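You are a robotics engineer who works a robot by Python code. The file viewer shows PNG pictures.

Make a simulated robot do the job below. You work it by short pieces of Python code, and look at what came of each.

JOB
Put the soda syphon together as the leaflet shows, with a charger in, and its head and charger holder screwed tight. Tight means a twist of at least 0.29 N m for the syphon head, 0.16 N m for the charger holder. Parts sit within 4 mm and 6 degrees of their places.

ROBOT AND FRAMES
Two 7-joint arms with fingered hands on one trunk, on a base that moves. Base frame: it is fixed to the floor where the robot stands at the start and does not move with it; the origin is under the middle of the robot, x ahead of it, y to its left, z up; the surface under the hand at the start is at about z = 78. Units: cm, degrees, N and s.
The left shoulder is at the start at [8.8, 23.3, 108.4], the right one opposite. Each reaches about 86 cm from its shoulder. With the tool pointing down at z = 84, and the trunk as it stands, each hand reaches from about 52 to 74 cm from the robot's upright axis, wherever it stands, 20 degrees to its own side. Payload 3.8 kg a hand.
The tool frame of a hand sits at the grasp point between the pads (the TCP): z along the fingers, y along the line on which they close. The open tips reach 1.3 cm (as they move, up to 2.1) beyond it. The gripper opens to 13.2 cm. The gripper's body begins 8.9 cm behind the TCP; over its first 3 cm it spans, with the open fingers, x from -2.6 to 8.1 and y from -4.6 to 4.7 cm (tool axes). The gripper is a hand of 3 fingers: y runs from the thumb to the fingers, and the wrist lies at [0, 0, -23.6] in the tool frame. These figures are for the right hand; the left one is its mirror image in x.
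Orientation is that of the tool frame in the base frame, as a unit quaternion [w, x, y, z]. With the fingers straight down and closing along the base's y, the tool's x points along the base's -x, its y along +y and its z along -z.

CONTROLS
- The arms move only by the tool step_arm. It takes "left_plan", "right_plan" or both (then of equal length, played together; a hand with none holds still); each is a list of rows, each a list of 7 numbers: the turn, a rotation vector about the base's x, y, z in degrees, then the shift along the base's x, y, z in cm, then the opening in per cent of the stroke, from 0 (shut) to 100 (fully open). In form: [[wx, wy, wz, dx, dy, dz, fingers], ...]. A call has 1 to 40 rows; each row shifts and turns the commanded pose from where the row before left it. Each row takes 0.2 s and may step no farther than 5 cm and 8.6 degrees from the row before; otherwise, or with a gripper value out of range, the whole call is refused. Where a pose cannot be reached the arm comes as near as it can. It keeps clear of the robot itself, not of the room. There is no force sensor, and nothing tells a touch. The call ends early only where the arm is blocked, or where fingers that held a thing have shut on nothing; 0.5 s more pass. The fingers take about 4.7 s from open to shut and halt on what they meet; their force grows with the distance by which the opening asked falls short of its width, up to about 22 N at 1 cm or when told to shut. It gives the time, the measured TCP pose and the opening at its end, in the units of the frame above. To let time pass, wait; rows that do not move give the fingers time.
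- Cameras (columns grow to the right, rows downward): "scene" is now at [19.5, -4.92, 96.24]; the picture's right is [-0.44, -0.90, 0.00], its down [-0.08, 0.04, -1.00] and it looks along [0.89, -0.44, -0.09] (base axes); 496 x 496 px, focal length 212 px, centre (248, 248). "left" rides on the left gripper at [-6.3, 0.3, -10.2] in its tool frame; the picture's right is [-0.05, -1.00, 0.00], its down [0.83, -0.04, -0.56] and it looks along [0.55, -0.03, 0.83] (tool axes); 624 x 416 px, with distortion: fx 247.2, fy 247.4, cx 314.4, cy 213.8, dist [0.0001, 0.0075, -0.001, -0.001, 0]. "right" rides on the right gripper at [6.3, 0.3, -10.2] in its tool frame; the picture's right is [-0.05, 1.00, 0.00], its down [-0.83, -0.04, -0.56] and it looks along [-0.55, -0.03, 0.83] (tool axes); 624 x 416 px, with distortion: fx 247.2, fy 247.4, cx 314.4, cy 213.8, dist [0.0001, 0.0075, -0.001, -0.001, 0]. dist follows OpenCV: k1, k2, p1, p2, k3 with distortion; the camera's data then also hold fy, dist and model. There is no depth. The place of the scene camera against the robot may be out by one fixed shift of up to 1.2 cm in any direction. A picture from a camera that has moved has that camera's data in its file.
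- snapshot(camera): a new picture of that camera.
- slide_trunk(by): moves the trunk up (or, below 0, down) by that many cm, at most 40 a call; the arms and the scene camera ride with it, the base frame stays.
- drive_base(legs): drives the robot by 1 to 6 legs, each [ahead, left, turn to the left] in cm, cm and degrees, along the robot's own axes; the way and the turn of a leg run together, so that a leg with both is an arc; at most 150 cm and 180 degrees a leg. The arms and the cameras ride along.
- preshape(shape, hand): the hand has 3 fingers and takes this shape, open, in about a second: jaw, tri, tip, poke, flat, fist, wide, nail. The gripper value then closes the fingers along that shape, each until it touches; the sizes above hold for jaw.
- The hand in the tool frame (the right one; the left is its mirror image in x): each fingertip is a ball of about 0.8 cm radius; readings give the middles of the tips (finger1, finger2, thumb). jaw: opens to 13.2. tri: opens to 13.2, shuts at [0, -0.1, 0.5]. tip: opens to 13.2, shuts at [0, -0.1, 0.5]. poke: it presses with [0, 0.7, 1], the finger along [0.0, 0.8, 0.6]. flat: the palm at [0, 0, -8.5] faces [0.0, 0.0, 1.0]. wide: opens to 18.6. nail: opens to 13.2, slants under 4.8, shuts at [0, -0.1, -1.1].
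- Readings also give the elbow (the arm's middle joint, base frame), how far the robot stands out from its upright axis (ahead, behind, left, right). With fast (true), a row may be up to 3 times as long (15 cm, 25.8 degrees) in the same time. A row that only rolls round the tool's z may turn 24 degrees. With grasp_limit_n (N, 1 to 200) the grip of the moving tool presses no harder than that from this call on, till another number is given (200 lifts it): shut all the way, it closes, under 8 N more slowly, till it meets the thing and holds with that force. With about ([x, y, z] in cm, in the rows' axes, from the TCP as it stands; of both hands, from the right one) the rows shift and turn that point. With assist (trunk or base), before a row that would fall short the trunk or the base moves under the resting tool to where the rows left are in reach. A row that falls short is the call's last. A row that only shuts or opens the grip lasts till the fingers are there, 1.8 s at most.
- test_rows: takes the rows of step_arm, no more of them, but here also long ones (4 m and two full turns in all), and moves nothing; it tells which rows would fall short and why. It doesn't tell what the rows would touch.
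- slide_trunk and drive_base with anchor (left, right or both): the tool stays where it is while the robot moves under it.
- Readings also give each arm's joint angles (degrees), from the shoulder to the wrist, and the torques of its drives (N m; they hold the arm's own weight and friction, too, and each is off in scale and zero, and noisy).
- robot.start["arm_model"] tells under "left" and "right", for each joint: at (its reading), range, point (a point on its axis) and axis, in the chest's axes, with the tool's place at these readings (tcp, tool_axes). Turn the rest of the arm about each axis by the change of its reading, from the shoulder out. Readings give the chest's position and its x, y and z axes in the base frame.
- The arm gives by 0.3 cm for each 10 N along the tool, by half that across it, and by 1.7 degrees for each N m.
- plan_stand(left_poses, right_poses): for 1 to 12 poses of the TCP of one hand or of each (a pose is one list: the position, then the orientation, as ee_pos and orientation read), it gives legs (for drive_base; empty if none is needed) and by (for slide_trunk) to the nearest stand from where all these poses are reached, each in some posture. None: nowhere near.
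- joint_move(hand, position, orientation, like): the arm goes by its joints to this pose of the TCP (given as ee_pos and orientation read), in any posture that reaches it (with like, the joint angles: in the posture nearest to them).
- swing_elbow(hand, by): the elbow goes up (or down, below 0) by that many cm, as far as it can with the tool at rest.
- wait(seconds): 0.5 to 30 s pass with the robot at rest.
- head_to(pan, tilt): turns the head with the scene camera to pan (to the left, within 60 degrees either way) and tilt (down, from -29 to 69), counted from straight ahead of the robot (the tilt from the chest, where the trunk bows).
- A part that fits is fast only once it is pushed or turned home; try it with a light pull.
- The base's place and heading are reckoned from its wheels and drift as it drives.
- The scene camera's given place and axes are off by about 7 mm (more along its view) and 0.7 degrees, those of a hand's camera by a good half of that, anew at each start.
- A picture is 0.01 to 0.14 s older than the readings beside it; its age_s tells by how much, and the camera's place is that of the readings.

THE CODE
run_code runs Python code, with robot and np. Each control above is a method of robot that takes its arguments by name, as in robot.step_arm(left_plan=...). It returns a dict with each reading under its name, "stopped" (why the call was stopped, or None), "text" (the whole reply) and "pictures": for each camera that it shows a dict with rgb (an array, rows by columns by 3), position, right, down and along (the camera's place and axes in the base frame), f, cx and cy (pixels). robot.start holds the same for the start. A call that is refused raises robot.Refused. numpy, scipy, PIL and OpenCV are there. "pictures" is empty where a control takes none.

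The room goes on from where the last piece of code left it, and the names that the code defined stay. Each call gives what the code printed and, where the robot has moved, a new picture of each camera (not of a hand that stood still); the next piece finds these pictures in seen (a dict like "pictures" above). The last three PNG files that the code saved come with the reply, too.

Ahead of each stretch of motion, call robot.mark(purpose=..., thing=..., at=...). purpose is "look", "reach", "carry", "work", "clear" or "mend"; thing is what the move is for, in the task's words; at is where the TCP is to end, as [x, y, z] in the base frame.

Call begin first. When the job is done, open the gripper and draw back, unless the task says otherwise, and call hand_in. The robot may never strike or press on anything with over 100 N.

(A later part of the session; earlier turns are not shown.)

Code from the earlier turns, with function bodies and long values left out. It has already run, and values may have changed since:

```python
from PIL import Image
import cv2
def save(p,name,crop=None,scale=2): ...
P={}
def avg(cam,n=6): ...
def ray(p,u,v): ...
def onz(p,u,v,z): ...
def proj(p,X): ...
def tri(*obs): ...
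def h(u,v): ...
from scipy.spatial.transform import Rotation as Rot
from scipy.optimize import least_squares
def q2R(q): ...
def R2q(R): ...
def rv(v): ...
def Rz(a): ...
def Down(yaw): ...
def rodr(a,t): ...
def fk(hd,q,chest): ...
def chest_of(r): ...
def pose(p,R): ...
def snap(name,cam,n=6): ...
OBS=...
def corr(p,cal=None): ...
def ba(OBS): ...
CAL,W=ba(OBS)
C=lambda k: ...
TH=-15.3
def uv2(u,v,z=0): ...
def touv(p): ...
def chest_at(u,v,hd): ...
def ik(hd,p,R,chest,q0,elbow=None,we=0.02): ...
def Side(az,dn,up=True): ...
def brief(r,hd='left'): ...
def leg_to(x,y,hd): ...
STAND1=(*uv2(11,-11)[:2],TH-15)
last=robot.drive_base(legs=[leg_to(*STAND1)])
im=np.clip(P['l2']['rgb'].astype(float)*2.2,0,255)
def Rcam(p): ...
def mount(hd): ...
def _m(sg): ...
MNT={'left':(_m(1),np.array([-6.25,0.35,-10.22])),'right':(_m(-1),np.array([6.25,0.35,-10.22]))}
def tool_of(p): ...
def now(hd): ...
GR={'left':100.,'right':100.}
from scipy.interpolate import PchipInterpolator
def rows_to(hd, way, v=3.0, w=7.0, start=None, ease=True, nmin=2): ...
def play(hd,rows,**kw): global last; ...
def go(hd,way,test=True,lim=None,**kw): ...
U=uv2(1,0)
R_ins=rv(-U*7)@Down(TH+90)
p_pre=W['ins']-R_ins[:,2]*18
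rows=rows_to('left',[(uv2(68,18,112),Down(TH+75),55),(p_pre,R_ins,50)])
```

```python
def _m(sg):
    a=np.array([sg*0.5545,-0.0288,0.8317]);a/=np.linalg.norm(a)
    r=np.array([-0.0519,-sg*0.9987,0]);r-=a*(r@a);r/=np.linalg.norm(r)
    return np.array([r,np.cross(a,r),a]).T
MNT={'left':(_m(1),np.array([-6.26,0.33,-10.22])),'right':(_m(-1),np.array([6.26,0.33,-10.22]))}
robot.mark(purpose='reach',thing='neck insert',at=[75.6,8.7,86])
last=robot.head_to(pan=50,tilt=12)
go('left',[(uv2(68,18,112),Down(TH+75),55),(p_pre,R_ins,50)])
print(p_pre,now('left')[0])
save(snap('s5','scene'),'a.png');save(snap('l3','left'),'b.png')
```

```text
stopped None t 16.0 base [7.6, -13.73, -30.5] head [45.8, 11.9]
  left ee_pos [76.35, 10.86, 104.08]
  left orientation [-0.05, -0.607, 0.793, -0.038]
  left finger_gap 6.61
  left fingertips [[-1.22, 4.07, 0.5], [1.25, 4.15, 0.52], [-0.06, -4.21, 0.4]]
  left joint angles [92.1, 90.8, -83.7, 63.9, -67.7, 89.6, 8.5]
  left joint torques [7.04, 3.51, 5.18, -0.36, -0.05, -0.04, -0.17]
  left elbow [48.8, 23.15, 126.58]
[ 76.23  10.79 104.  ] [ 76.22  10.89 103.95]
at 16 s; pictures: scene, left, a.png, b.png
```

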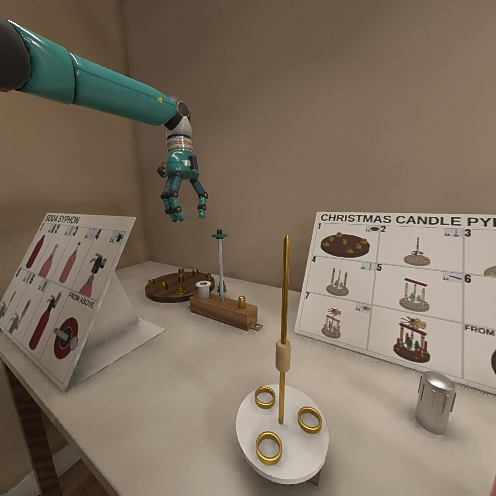

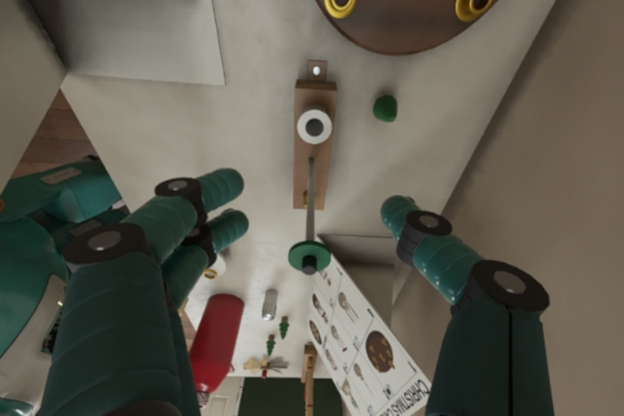

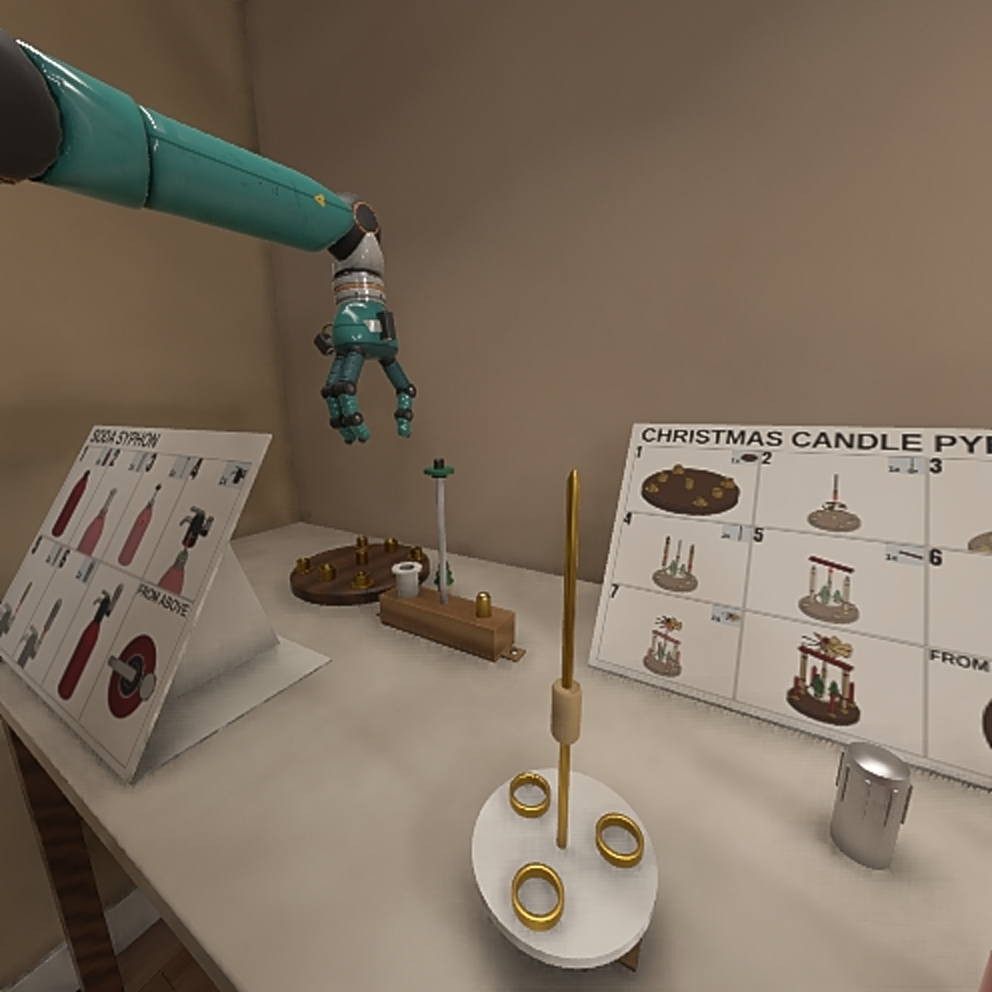

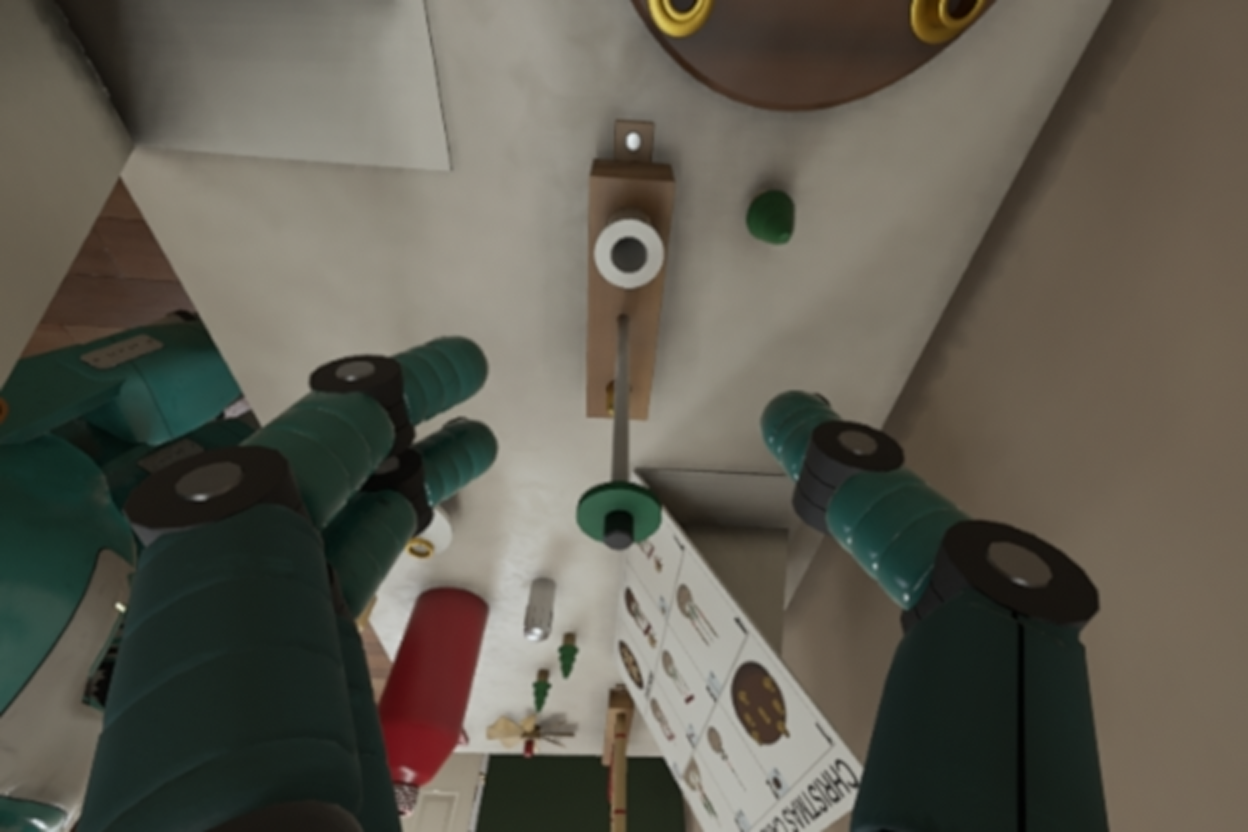

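```python
from scipy.ndimage import map_coordinates, gaussian_filter1d
def circ(c,r,th,n=None):
    n=np.array([0,0,1.]) if n is None else np.array(n)/np.linalg.norm(n)
    e1=np.array([1.,0,0])-n*n[0];e1/=np.linalg.norm(e1);e2=np.cross(n,e1)
    return np.array(c)+r*(np.cos(th)[:,None]*e1+np.sin(th)[:,None]*e2)
def find_edges(p,uv,nrm,rng=3,sign=0,thr=4):
    im=p['rgb'].astype(float); ts=np.arange(-rng-1,rng+1.01,0.1); out=[];ok=[]
    for a,n in zip(uv,nrm):
        xy=a+ts[:,None]*n
        if xy.min()<1 or xy[:,0].max()>im.shape[1]-2 or xy[:,1].max()>im.shape[0]-2: out.append(a);ok.append(False);continue
        pr=np.stack([map_coordinates(im[...,c],[xy[:,1],xy[:,0]],order=1) for c in range(3)],1)
        g=gaussian_filter1d(pr,6,axis=0,order=1)*10
        m=np.linalg.norm(g,axis=1) if sign==0 else sign*g.sum(1)/1.73
        m[:10]=0;m[-10:]=0;i=m.argmax()
        out.append(xy[i]);ok.append(m[i]>thr and 11<i<len(ts)-12)
    return np.array(out),np.array(ok)
def cedges(k,c,r,rng=3,sign=0,n=None,th=None,thr=4,it=3,guess=None):
    # edge points of a circle in picture k; the picture's own shift and scale are fitted first
    p=C(k); th=np.linspace(0,2*np.pi,48,endpoint=False) if th is None else th
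    uv0=proj(p,circ(c,r,th,n)); nr=proj(p,circ(c,r,th+1e-3,n))-uv0; nr=np.stack([nr[:,1],-nr[:,0]],1); nr/=np.linalg.norm(nr,axis=1)[:,None]
    cc=proj(p,c)
    if ((uv0-cc)*nr).sum()<0: nr=-nr
    x=np.zeros(3)
    if guess is not None: x[:2]=np.array(guess)-cc
    for j in range(it):
        uv=uv0+x[:2]+x[2]*(uv0-cc)
        e,ok=find_edges(p,uv,nr,rng if j==0 else 1.5,sign,thr)
        f=lambda x:((uv0+x[:2]+x[2]*(uv0-cc)-e)*nr).sum(1)
        x=least_squares(lambda x:f(x)[ok],x,loss='cauchy',f_scale=0.3).x
    ok&=abs(f(x))<0.7
    print(k,'shift',x[:2],'r',round(r*(1+x[2]),3),'n',ok.sum(),'rms',round(float(f(x)[ok].std()),2))
    return dict(k=k,th=th[ok],e=e[ok],nr=nr[ok],cen=cc+x[:2],r=r*(1+x[2]))
def show(k,name,cen,half=40,sc=10,pts=(),curves=(),gain=1):
    im=P[k]['rgb'] if isinstance(k,str) else k['rgb']
    hx,hy=(half,half) if np.isscalar(half) else half
    x0,y0=max(0,int(cen[0]-hx)),max(0,int(cen[1]-hy))
    im=cv2.resize(np.clip(im[y0:y0+2*hy,x0:x0+2*hx].astype(float)*gain,0,255).astype(np.uint8),None,fx=sc,fy=sc,interpolation=cv2.INTER_CUBIC)
    T=lambda a:np.round((np.atleast_2d(a)-[x0,y0]+0.5)*sc-0.5).astype(np.int32)
    for cv in curves: cv2.polylines(im,[T(cv)],False,(0,255,255),1,cv2.LINE_AA)
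    for a in pts:
        for b in T(a): cv2.circle(im,tuple(map(int,b)),2,(255,255,0),-1)
    for x in range((x0//10+1)*10,x0+2*hx,10): cv2.putText(im,str(x),(int(T([x,0])[0,0])-14,22),0,0.4,(0,255,0),1);cv2.line(im,(int(T([x,0])[0,0]),0),(int(T([x,0])[0,0]),8),(0,255,0),1)
    for y in range((y0//10+1)*10,y0+2*hy,10): cv2.putText(im,str(y),(10,int(T([0,y])[0,1])+4),0,0.4,(0,255,0),1);cv2.line(im,(0,int(T([0,y])[0,1])),(8,int(T([0,y])[0,1])),(0,255,0),1)
    if name: Image.fromarray(im).save(name)
    return im
def tile(ims,name):
    H=max(i.shape[0] for i in ims)
    Image.fromarray(np.hstack([np.pad(i,((0,H-i.shape[0]),(0,4),(0,0))) for i in ims])).save(name)
CO={'m_in':[],'m_out':[],'i_in':[],'i_out':[]}
for k,g in [('l2',h(533,288)),('s4',(157.2,200.5)),('r0',h(786,560)),('r1',h(745,444)),('l1',h(1161,308))]:
    CO['m_in'].append(cedges(k,W['mouth'],1.45,sign=1,guess=g,rng=2,thr=3))
CO['i_in'].append(cedges('l3',W['ins'],0.95,sign=1,guess=h(629,254)))
CO['i_out'].append(cedges('l3',W['ins'],1.9,sign=-1,guess=h(629,254)))
tile([show(o['k'],None,o['cen'],28,6,[o['e']]) for o in CO['m_in']],'a.png')
tile([show('l3',None,h(629,254),30,10,[CO['i_in'][0]['e'],CO['i_out'][0]['e']]),show('s5',None,(220,275),(40,55),10)],'b.png')
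show('s5','c.png',(183,180),(40,50),10)
```

```text
l2 shift [1.35 0.85] r 1.408 n 48 rms 0.09
s4 shift [ 4.36 -0.58] r 1.405 n 48 rms 0.15
r0 shift [0.2  2.05] r 1.425 n 48 rms 0.12
r1 shift [0.07 0.01] r 1.412 n 48 rms 0.12
l1 shift [-0.9   0.86] r 1.393 n 48 rms 0.1
l3 shift [-1.15  7.27] r 0.975 n 48 rms 0.07
l3 shift [-1.12  7.19] r 1.863 n 48 rms 0.14
at 16 s; pictures: a.png, b.png, c.png
```

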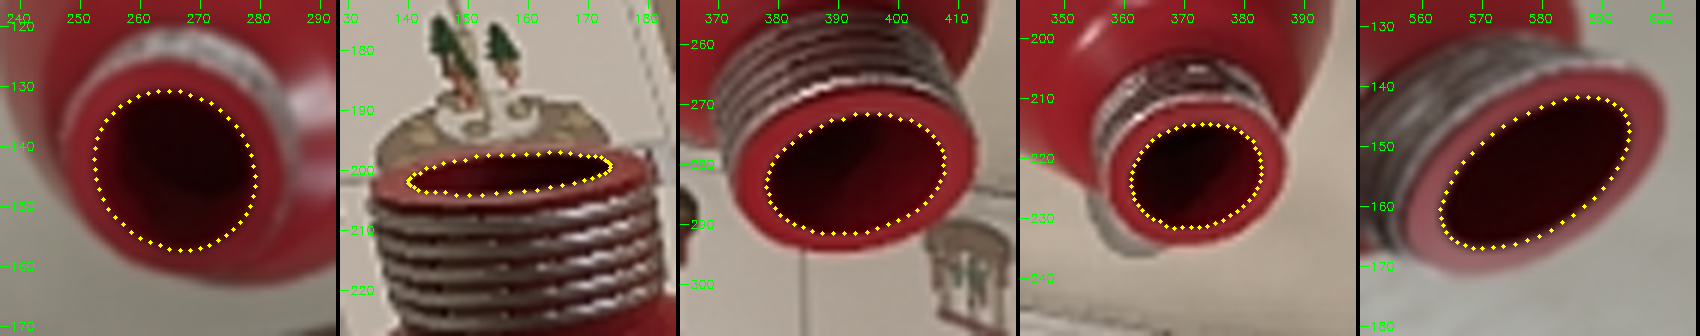

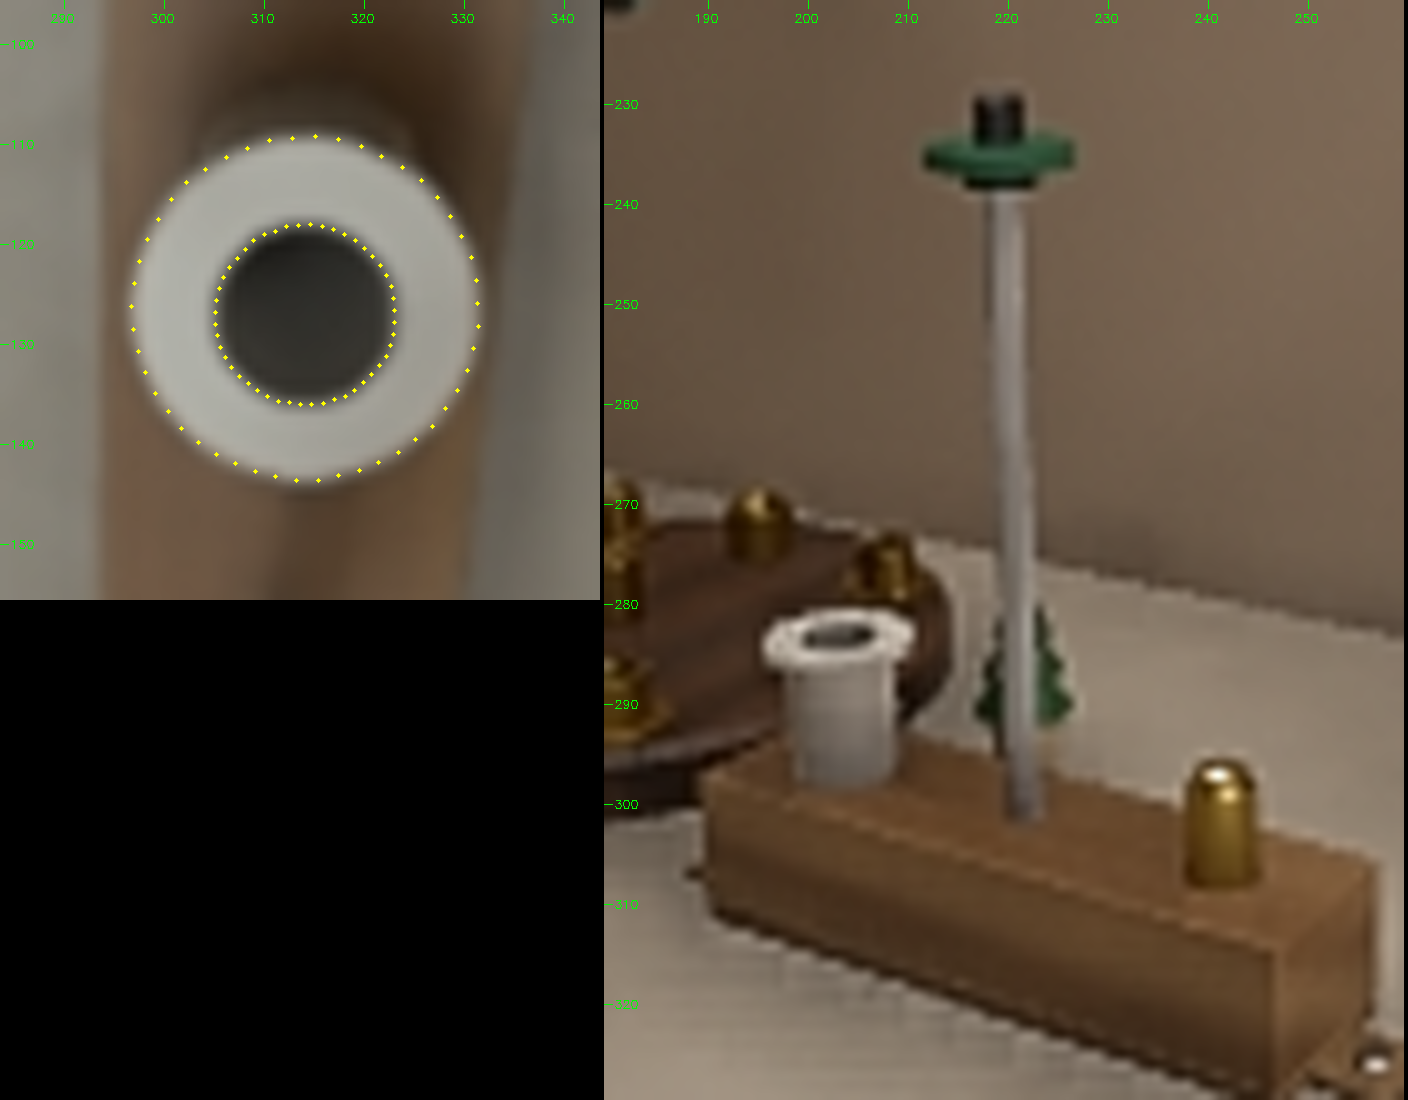

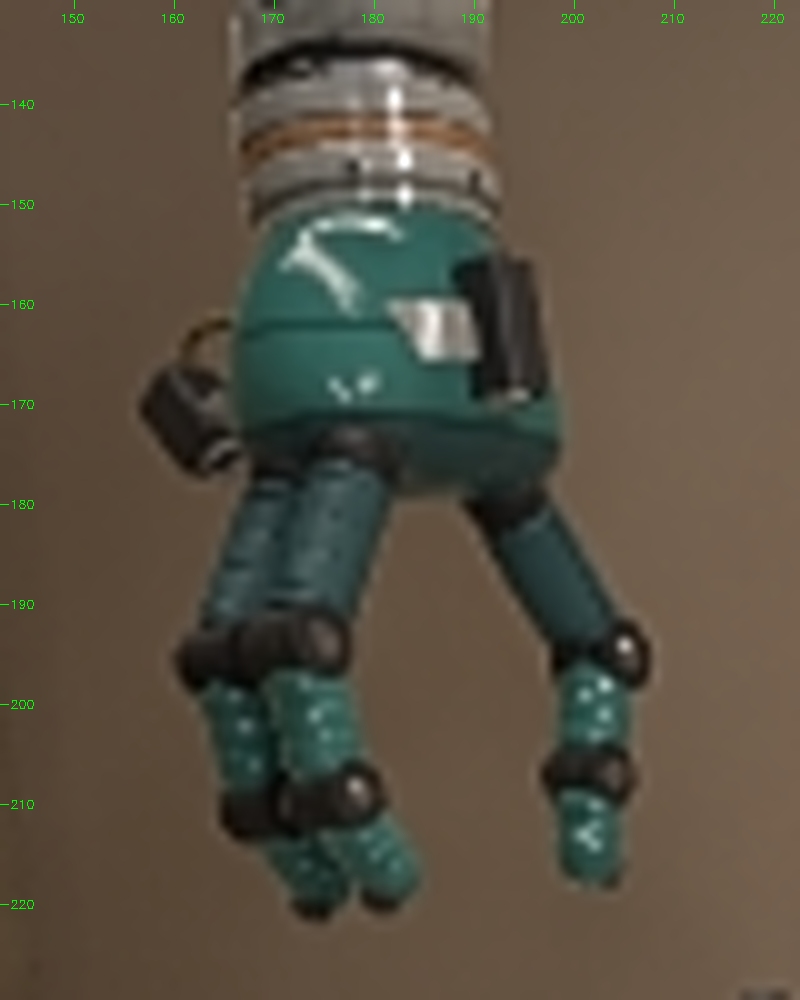

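```python
def tips_world(k,hd,kh=None):
    p,R=tool_of(P[kh or k]); return p+np.array(P[k]['st'][hd+'_fingertips'])@R.T
def sph(k,c,a0,a1,r=0.8,rng=4):
    p=C(k); n=c-p['position']; th=np.linspace(0,2*np.pi,72,endpoint=False)
    d=proj(p,circ(c,r,th,n))-proj(p,c); a=np.degrees(np.arctan2(-d[:,1],d[:,0]))
    return cedges(k,c,r,rng=rng,n=n,th=th[(a-a0)%360<=(a1-a0)])
T3=tips_world('l3','left');T2=tips_world('l2','left');Tr=tips_world('r0','right')
o=[sph('l3',T3[0],-50,100),sph('l3',T3[1],-50,60),sph('l3',T3[2],90,200),sph('l0',tips_world('l0','left')[0],-20,120),sph('l0',tips_world('l0','left')[1],-20,90),sph('l0',tips_world('l0','left')[2],70,190),sph('r0',Tr[0],70,200),sph('r0',Tr[1],90,200),sph('r0',Tr[2],-10,110)]
tile([show(a['k'],None,a['cen'],26,6,[a['e'],a['cen']]) for a in o[:5]],'a.png')
tile([show(a['k'],None,a['cen'],26,6,[a['e'],a['cen']]) for a in o[5:]],'b.png')
show('l3','c.png',(310,225),(45,60),9)
```

```text
numpy/_core/_methods.py:222: RuntimeWarning: Degrees of freedom <= 0 for slice
  ret = _var(a, axis=axis, dtype=dtype, out=out, ddof=ddof,
numpy/_core/_methods.py:180: RuntimeWarning: invalid value encountered in divide
  arrmean = um.true_divide(arrmean, div, out=arrmean,
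numpy/_core/_methods.py:214: RuntimeWarning: invalid value encountered in scalar divide
  ret = ret.dtype.type(ret / rcount)
l3 shift [-0.75 10.62] r 0.41 n 0 rms nan
l3 shift [-2.89  4.64] r 0.757 n 23 rms 0.09
l3 shift [-3.31  5.52] r 0.832 n 22 rms 0.1
l0 shift [-3.74  5.64] r 0.576 n 10 rms 0.08
l0 shift [-3.07  5.2 ] r 0.805 n 22 rms 0.1
l0 shift [0.13 6.37] r 0.925 n 21 rms 0.33
r0 shift [-2.32  4.42] r 0.737 n 25 rms 0.16
r0 shift [0.06 3.42] r 0.781 n 21 rms 0.13
r0 shift [4.33 4.21] r 0.825 n 24 rms 0.16
at 16 s; pictures: a.png, b.png, c.png
```

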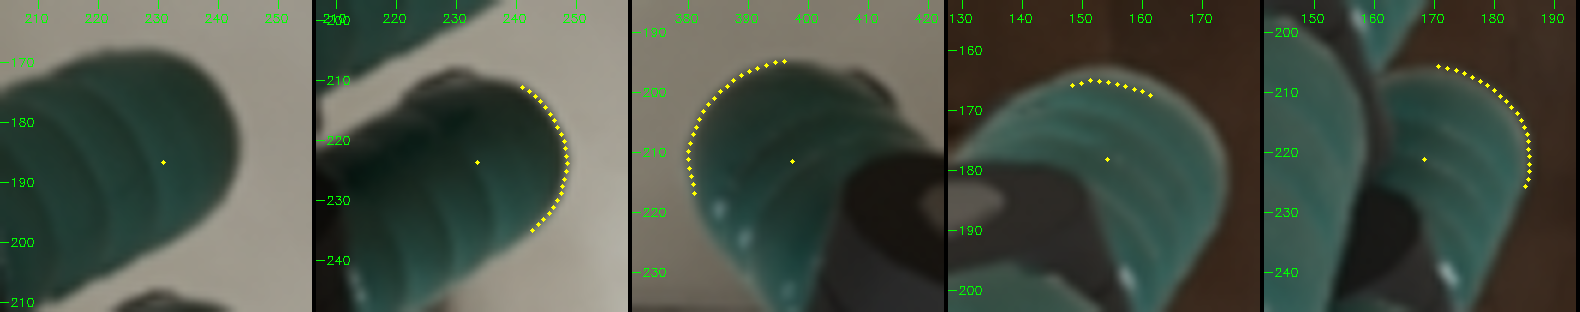

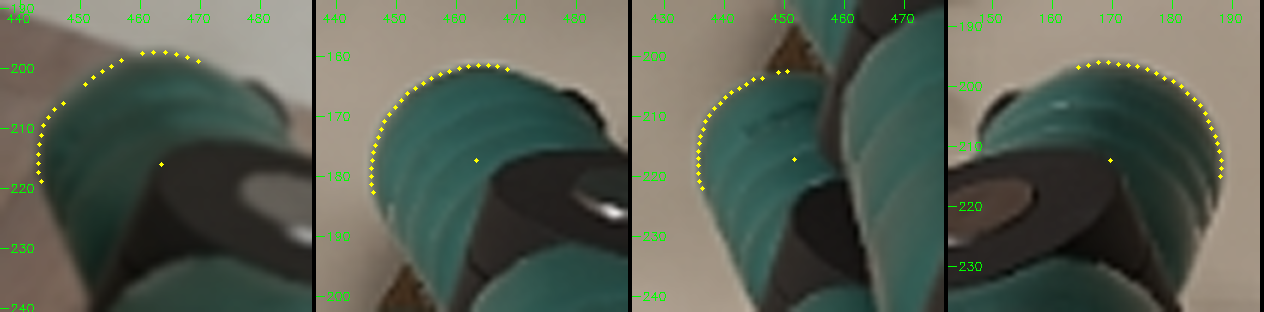

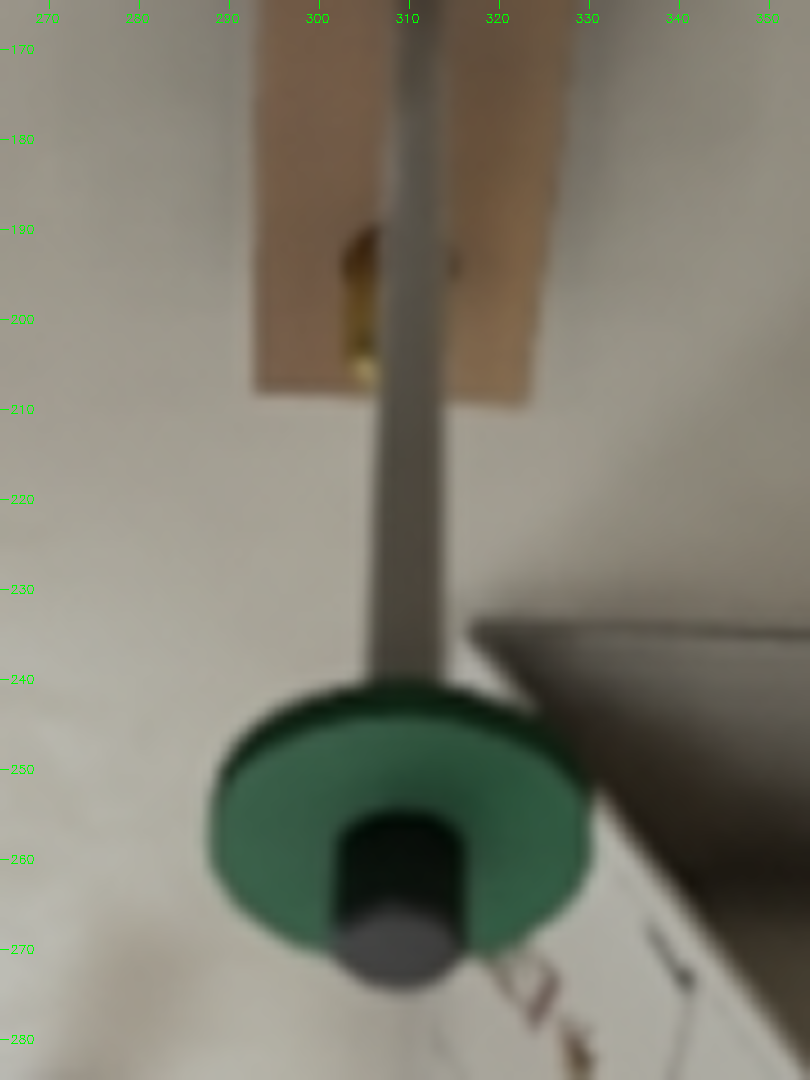

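```python
def sph(k,c,a0,a1,r=0.8,rng=2.5,off=(0,0)):
    p=C(k); n=c-p['position']; th=np.linspace(0,2*np.pi,72,endpoint=False)
    cc=proj(p,c);d=proj(p,circ(c,r,th,n))-cc; a=np.degrees(np.arctan2(-d[:,1],d[:,0])); th=th[(a-a0)%360<=(a1-a0)]
    o=cedges(k,c,r,rng=rng,n=n,th=th,guess=cc+off)
    uv=proj(p,circ(c,r,o['th'],n)); x=np.linalg.lstsq(o['nr'],((o['e']-uv)*o['nr']).sum(1),rcond=None)[0]
    o['cen']=cc+x; return o
TIP=[]  # (picture, point in odometry frame, pixel, sigma)
for k,hd,i,a0,a1,r,off in [('l3','left',0,-50,100,.77,(-3,5)),('l3','left',1,-50,60,.77,(-3,5)),('l3','left',2,90,200,.83,(-3,5)),('l0','left',1,-20,90,.77,(-3,5)),('l2','left',2,80,190,.83,(-2,5)),('r0','right',0,70,200,.77,(-2,4)),('r0','right',1,90,200,.77,(0,4)),('r0','right',2,-10,110,.83,(4,4))]:
    X=tips_world(k,hd)[i]; TIP.append((k,X,sph(k,X,a0,a1,r,off=off)['cen'],1.0))
T=tips_world('s5','left','l3'); TIP+=[('s5',T[0],(174.5,218.2),.5),('s5',T[1],(181.3,217.2),.5),('s5',T[2],(201.7,215.2),.5)]
T=tips_world('s0','left','l0'); TIP+=[('s0',T[0],(40+195/5-.4,560/5-.4),.8),('s0',T[1],(40+170/5-.4,495/5-.4),.8),('s0',T[2],(40+962/5-.4,680/5-.4),.8)]
T=tips_world('s2','right','r0'); TIP+=[('s2',T[0],(300+222/6-.4,862/6-.4),.6),('s2',T[1],(300+121/6-.4,890/6-.4),.6),('s2',T[2],(300+366/6-.4,1002/6-.4),.6)]
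for n,d in dict(rod=dict(l2=h(123,402),s5=h(572,472)),rA=dict(l2=h(287,267),s5=h(530,791)),rB=dict(l2=h(347,256),s5=h(620,836)),rC=dict(l2=h(346,317),s5=h(538,892)),
  hole=dict(l2=h(992,202),r2=(334,173.5),s4=(377,289)),holder=dict(l2=h(423,48),s5=h(879,759)),xBL=dict(s5=h(589,665),l3=(317,233.8)),xTL=dict(s5=h(633,423)),xTR=dict(s4=(174,150)),sBR=dict(s5=h(131,782)),sTR=dict(s5=h(271,434)),
  t1=dict(s4=(255.2,254.5),l3=h(539,711)),t2=dict(l3=h(566,678)),tube=dict(s5=(219.1,229.4),l3=(309,269.8)),ins=dict(s5=(203.1,283.2),l3=tuple(CO['i_in'][0]['cen'])),chg=dict(s5=(241.2,296))).items(): OBS[n].update(d)
OBS['mouth']={k:v for k,v in OBS['mouth'].items() if k[0]=='s'}
CIRC={'m_in':'mouth','i_in':'ins','i_out':'ins'}
for k in P: P[k]['stand']=0 if k in('s0','s1','s2','s3','r0','r1','l0','l1') else 1
DR={0:np.zeros(3),1:np.zeros(3)}; RAD={'m_in':1.4,'i_in':.97,'i_out':1.86}
def odo(X,d):
    c=np.array([40,-20,0]); return (np.asarray(X)-c)@Rz(d[2]).T+c+[d[0],d[1],0]
def ba(cur,verbose=True):
    global CAL,W,DR,RAD
    names=list(OBS); st=[i for i in DR if i!=cur]; cn=list(CIRC)
    ks=sorted(set(k for n in names for k in OBS[n])|set(o['k'] for c in cn for o in CO[c])|set(t[0] for t in TIP))
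    def un(x):
        cal={'left':x[:6],'right':x[6:12],'scene':x[12:21]};i=21
        dr={s_:x[i+3*j:i+3*j+3] for j,s_ in enumerate(st)};dr[cur]=np.zeros(3);i+=3*len(st)
        rad=dict(zip(cn,x[i:i+len(cn)]));i+=len(cn)
        return cal,dr,rad,dict(zip(names,x[i:].reshape(-1,3)))
    def f(x,pr=False):
        cal,dr,rad,X=un(x); Cc={k:corr(P[k],cal) for k in ks}; res=[]
        Rd={s_:Rz(d[2]) for s_,d in dr.items()}; c_=np.array([40,-20,0])
        od=lambda Y,k:(Y-c_)@Rd[P[k]['stand']].T+c_+[*dr[P[k]['stand']][:2],0]
        for n in names:
            e={k:proj(Cc[k],od(X[n],k))-uv for k,uv in OBS[n].items()}
            res+=[v/0.5 for v in e.values()]
            if pr: print(n,X[n],{k:round(float(np.linalg.norm(v)),1) for k,v in e.items()})
        for c in cn:
            for o in CO[c]:
                e=((proj(Cc[o['k']],circ(od(X[CIRC[c]],o['k']),rad[c],o['th']))-o['e'])*o['nr']).sum(1); res.append(e/0.8)
                if pr: print(c,o['k'],round(float(np.sqrt((e**2).mean())),2),end='; ')
        for k,Y,uv,sg in TIP:
            e=proj(Cc[k],Y)-uv; res.append(e/sg)
            if pr: print('tip',k,e,end='; ')
        res+=[cal['left']/0.3,cal['right']/0.3,cal['scene']/np.array([.5,.5,.8,.5,.5,.5,.5,.5,.5])]+[dr[s_]/3 for s_ in st]
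        return np.concatenate(res)
    x0=np.concatenate([CAL['left'],CAL['right'],CAL['scene']]+[DR[s_] for s_ in st]+[[RAD[c] for c in cn]]+[W[n] if n in W else tri(*[(C(k),*uv) for k,uv in OBS[n].items()])[0] for n in names])
    o=least_squares(f,x0,loss='soft_l1',max_nfev=25)
    CAL,DR,RAD,W=un(o.x)
    if verbose: f(o.x,True)
    print('\n',CAL,DR,RAD)
ba(1)
```

```text
l3 shift [-3.96  7.5 ] r 0.727 n 30 rms 0.12
l3 shift [-2.87  4.61] r 0.756 n 23 rms 0.11
l3 shift [-3.43  5.48] r 0.827 n 22 rms 0.12
l0 shift [-3.2   5.19] r 0.808 n 22 rms 0.1
l2 shift [-0.76  5.96] r 0.866 n 22 rms 0.17
r0 shift [-2.24  4.47] r 0.739 n 25 rms 0.17
r0 shift [0.09 3.44] r 0.782 n 21 rms 0.14
r0 shift [4.34 4.28] r 0.828 n 24 rms 0.16
rod [ 46.97 -15.55 104.03] {'s0': 0.9, 's2': 0.5, 's3': 0.6, 'l0': 0.3, 'l1': 0.8, 'l2': 1.3, 's5': 1.4}
mouth [ 41.52 -36.89 100.56] {'s0': 0.1, 's2': 0.2, 's3': 0.3}
rA [ 49.4  -13.19  82.9 ] {'s0': 0.9, 's2': 0.4, 's3': 0.4, 'l0': 0.4, 'l1': 0.5, 'l2': 0.6, 's5': 0.2}
rB [ 47.75 -18.66  82.93] {'s0': 0.9, 's2': 0.2, 's3': 0.3, 'l0': 0.3, 'l1': 0.3, 'r1': 1.6, 'l2': 0.4, 's5': 0.5}
rC [ 43.84 -14.55  82.92] {'s0': 0.2, 's2': 0.5, 's3': 0.4, 'l0': 0.7, 'l1': 0.2, 'l2': 0.6, 's5': 0.5}
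xBR [ 57.53 -55.77  80.54] {'r0': 0.0, 'r1': 0.1}
xBL [ 70.82 -16.    78.4 ] {'r0': 1.2, 'r1': 0.5, 's0': 0.1, 's2': 0.2, 's3': 0.3, 's1': 0.7, 's5': 0.7, 'l3': 0.4}
xTL [ 85.45 -20.22 104.66] {'s0': 0.4, 's1': 0.2, 's2': 0.3, 's3': 0.2, 's5': 0.5}
xTR [ 73.11 -60.36 104.53] {'s0': 0.3, 's2': 0.9, 's3': 0.7, 'r1': 0.1, 's4': 0.9}
sBR [46.68 18.   78.43] {'s1': 0.7, 's3': 0.9, 'l0': 0.4, 'l1': 0.4, 's5': 0.4}
sTR [ 61.05  13.92 104.54] {'s1': 0.2, 's3': 0.2, 's5': 0.3}
t1 [ 47.04 -58.85  84.4 ] {'r0': 0.7, 'r1': 0.7, 's2': 0.7, 's0': 0.1, 's4': 1.3, 'l3': 0.4}
t2 [ 54.6  -48.17  84.34] {'r0': 1.4, 'r1': 0.2, 'l1': 0.2, 'l3': 0.2}
holder [ 55.18 -34.54  85.07] {'s0': 0.1, 's2': 0.3, 's3': 0.2, 'l1': 0.1, 'l2': 0.9, 's5': 1.0}
hole [ 25.12 -69.78  79.32] {'r0': 1.6, 'r1': 0.5, 'l1': 0.2, 'l2': 0.2, 'r2': 1.6, 's4': 2.2}
tube [ 73.97   2.23 100.72] {'s0': 0.6, 's1': 0.8, 's3': 0.2, 'r0': 2.2, 's5': 0.5, 'l3': 0.3}
ins [75.52  8.04 86.03] {'s0': 0.7, 's1': 0.1, 's3': 1.0, 'r0': 0.5, 's5': 0.3, 'l3': 0.0}
chg [72.01 -3.51 85.36] {'s0': 0.7, 's1': 1.0, 's3': 0.2, 's5': 0.3}
m_in l2 0.18; m_in s4 0.23; m_in r0 0.4; m_in r1 0.61; m_in l1 0.21; i_in l3 0.08; i_out l3 0.09; tip l3 [ 0.76 -2.5 ]; tip l3 [-0.43  0.34]; tip l3 [ 0.37 -0.5 ]; tip l0 [-1.42  0.35]; tip l2 [-1.   -0.56]; tip r0 [ 1.5  -0.28]; tip r0 [-0.17  1.38]; tip r0 [-8.51  0.62]; tip s5 [0.46 0.59]; tip s5 [0.64 0.71]; tip s5 [0.03 0.6 ]; tip s0 [1.3  1.59]; tip s0 [-1.25  0.23]; tip s0 [0.97 1.25]; tip s2 [ 0.35 -1.  ]; tip s2 [-0.34 -0.43]; tip s2 [ 1.4  -0.42]; 
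 {'left': array([ 0.07, -0.42,  0.07, -0.05, -0.03,  0.1 ]), 'right': array([ 0.12, -0.34, -0.08, -0.22,  0.57,  0.02]), 'scene': array([ 0.43,  0.92, -0.93, -0.38,  0.61,  0.59,  0.3 , -0.16, -0.11])} {0: array([0.01, 0.37, 0.2 ]), 1: array([0., 0., 0.])} {'m_in': np.float64(1.4076390062962592), 'i_in': np.float64(1.0002847183461046), 'i_out': np.float64(1.9113122713224733)}
at 16 s; pictures: none, as the robot has not moved
```

```python
R_ins=rv(-U*8)@Down(TH+90)
def grasp_tcp(cen,R,yc): return np.array(cen)-R@np.array([0,yc,0.46])
g_ins=grasp_tcp(W['ins']-[0,0,0.25],R_ins,0.12)
go('left',[(g_ins-R_ins[:,2]*3.5,R_ins,40)],v=2.5)
print(g_ins-R_ins[:,2]*3.5,now('left')[0])
snap('s6','scene');snap('l4','left')
CO['i_in'].append(cedges('l4',W['ins'],1.0,sign=1));CO['i_out'].append(cedges('l4',W['ins'],1.9,sign=-1))
th=np.linspace(0,2*np.pi,60)
cv=lambda k,c,r,n=None:proj(C(k),circ(c,r,np.linspace(0,2*np.pi,60),n))
show('s6','a.png',(190,240),(70,80),7,curves=[cv('s6',W['ins'],1.9),cv('s6',W['ins']-[0,0,3.8],1.35)])
show('l4','b.png',(314,180),(110,80),5,[CO['i_in'][-1]['e'],CO['i_out'][-1]['e'],proj(C('l4'),tips_world('l4','left'))])
```

```text
stopped None t 17.9 base [7.6, -13.73, -30.5] head [45.8, 11.9]
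  left ee_pos [75.84, 8.47, 89.72]
  left orientation [-0.054, -0.603, 0.795, -0.04]
  left finger_gap 5.36
  left fingertips [[-1.24, 3.47, 0.55], [1.17, 3.54, 0.53], [-0.02, -3.6, 0.39]]
  left joint angles [79.5, 85.5, -89.0, 67.9, -64.1, 69.9, 8.8]
  left joint torques [7.64, 5.47, 4.8, -1.45, -0.09, 0.05, -0.25]
  left elbow [50.18, 22.2, 122.09]
[75.78  8.54 89.7 ] [75.91  8.39 89.76]
l4 shift [3.47 0.04] r 1.011 n 48 rms 0.09
l4 shift [3.38 0.07] r 1.885 n 46 rms 0.21
at 18 s; pictures: scene, left, a.png, b.png
```

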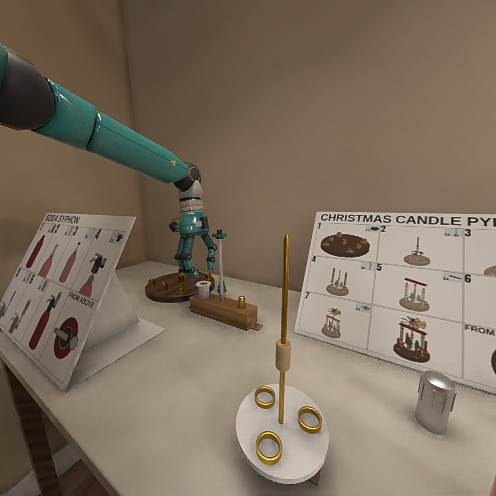

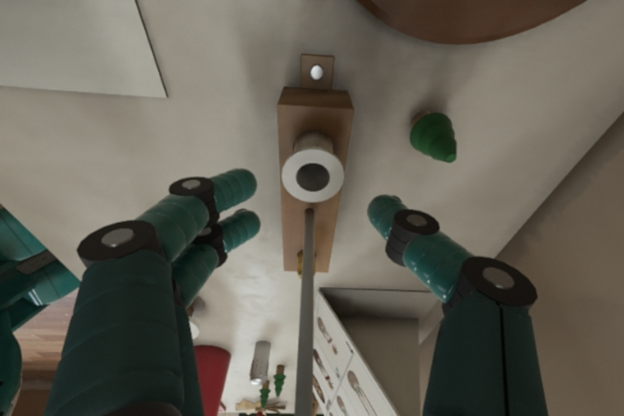

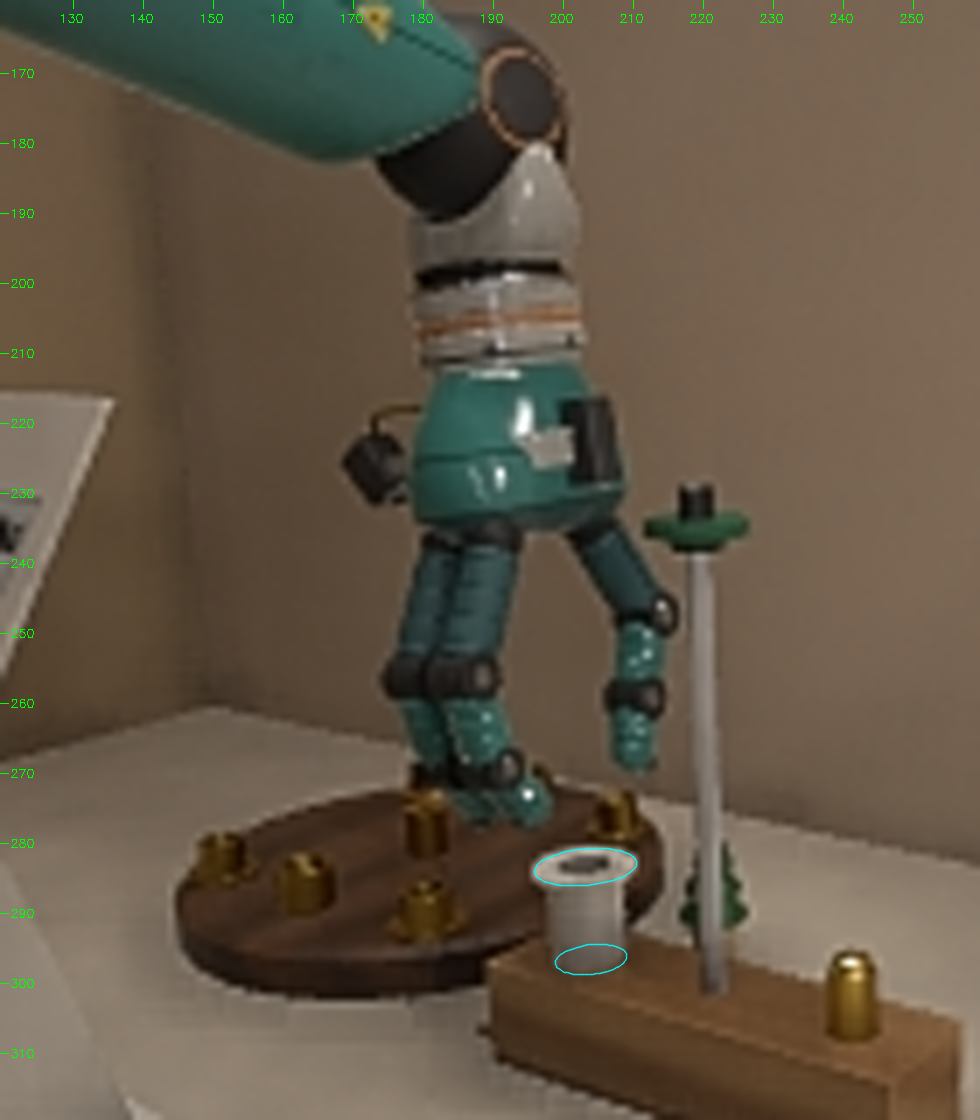

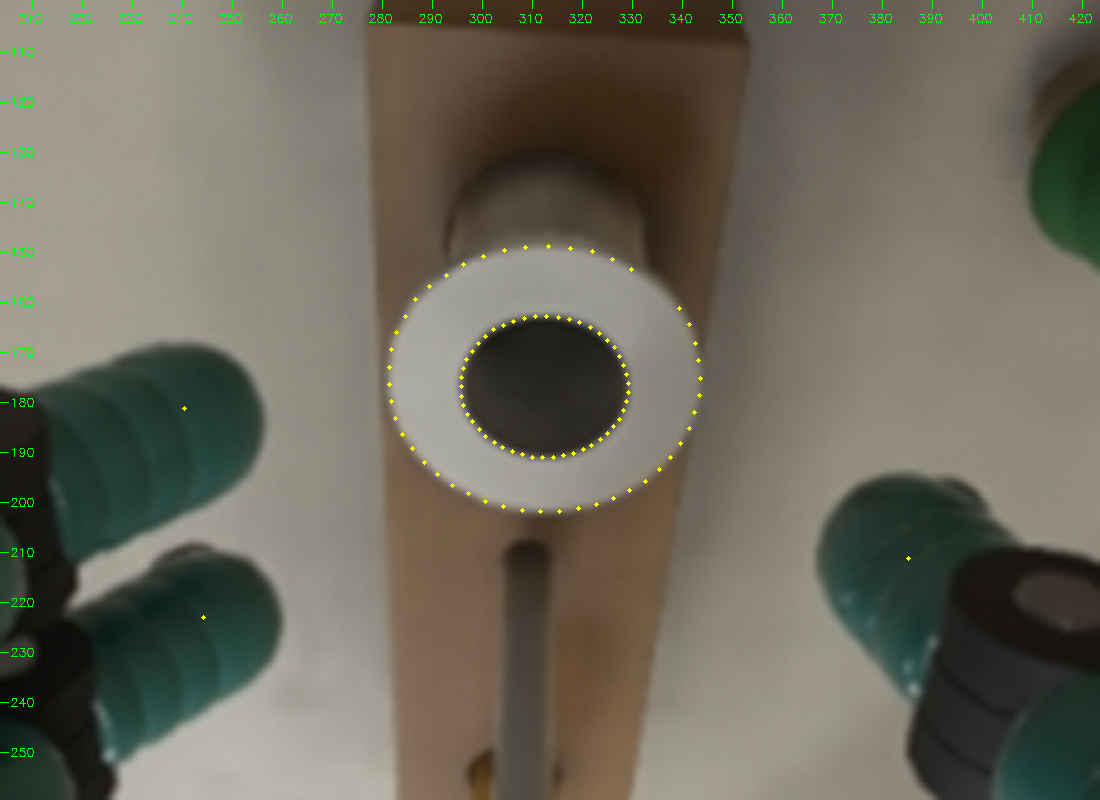

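```python
for k in P: P[k].setdefault('stand',1)
CUR=1
def snap(name,cam,n=6):
    p=avg(cam,n); p['cam']=cam; p['stand']=CUR; p['st']={k:v for k,v in last.items() if k not in('pictures','text')}; p['cmd']={k:(v[0].copy(),v[1].copy()) for k,v in CMD.items()}; P[name]=p; return p
def fitc(obs,rads,c0,n=None):
    f=lambda c:np.concatenate([((proj(C(o['k']),circ(c,r,o['th'],n))-o['e'])*o['nr']).sum(1) for o,r in zip(obs,rads)])
    return least_squares(f,c0).x
c4=fitc([CO['i_in'][-1],CO['i_out'][-1]],[1.0,1.9],W['ins']); c3=fitc([CO['i_in'][0],CO['i_out'][0]],[1.0,1.9],W['ins'])
p4,R4=tool_of(P['l4']); loc=R4.T@(c4-p4); print(c3,c4,loc)
CMD={'left':(np.array([75.85,8.46,89.75]),R_ins.copy())}
LOG=[]
def play(hd,rows,**kw):
    global last
    for i in range(0,len(rows),40):
        ch=rows[i:i+40]
        last=robot.step_arm(**{hd+'_plan':ch},**kw)
        GR[hd]=ch[-1][6]; p,R=CMD[hd]
        for r_ in ch: p=p+r_[3:6]; R=rv(r_[:3])@R
        CMD[hd]=(p,R)
        if last['stopped']: print('STOPPED',last['stopped']); break
    e=np.array(last[hd+'_ee_pos'])-p; er=np.degrees(Rot.from_matrix(q2R(last[hd+'_orientation'])@R.T).as_rotvec())
    LOG.append((hd,e,er)); print('cmd',p,'err',e,'rot err',er)
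    return last
def go(hd,way,test=True,lim=None,extra=(),**kw):
    rows=rows_to(hd,way,start=CMD[hd],**kw)+[list(map(float,r_)) for r_ in extra]
    if test:
        t=robot.test_rows(**{hd+'_plan':rows[:40]})['text']
        if 'fall short' in t: print(t); return None
    r=play(hd,rows,**({'grasp_limit_n':lim} if lim else {})); brief(r,hd); return r
c_ins=CMD['left'][0]+CMD['left'][1]@loc; c_ins[2]=(c_ins[2]+W['ins'][2])/2
g_ins=grasp_tcp(c_ins-[0,0,0.25],R_ins,0.12); print(c_ins,g_ins)
go('left',[(g_ins,R_ins,38)],v=1.5,lim=8,extra=[[0,0,0,0,0,0,0]])
snap('s7','scene');snap('l5','left')
show('s7','a.png',(200,265),(45,50),10)
show('l5','b.png',(314,190),(110,80),5)
```

```text
[75.53  8.09 86.16] [75.72  7.97 86.  ] [-0.06  0.06  3.79]
[75.67  8.03 86.01] [75.8   8.06 86.22]
cmd [75.8   8.06 86.22] err [0.01 0.03 0.03] rot err [ 0.31  0.01 -0.35]
stopped None t 20.6 base [7.6, -13.73, -30.5] head [45.8, 11.9]
  left ee_pos [75.81, 8.09, 86.25]
  left orientation [-0.054, -0.603, 0.795, -0.04]
  left finger_gap 3.11
  left fingertips [[-1.18, 2.34, 0.53], [1.27, 2.36, 0.4], [0.01, -2.45, 0.38]]
  left joint angles [75.9, 83.0, -89.2, 66.8, -63.9, 66.0, 8.4]
  left joint torques [8.07, 6.19, 4.58, -1.42, -0.1, 0.05, -0.22]
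  left elbow [50.73, 21.37, 120.4]
at 21 s; pictures: scene, left, a.png, b.png
```

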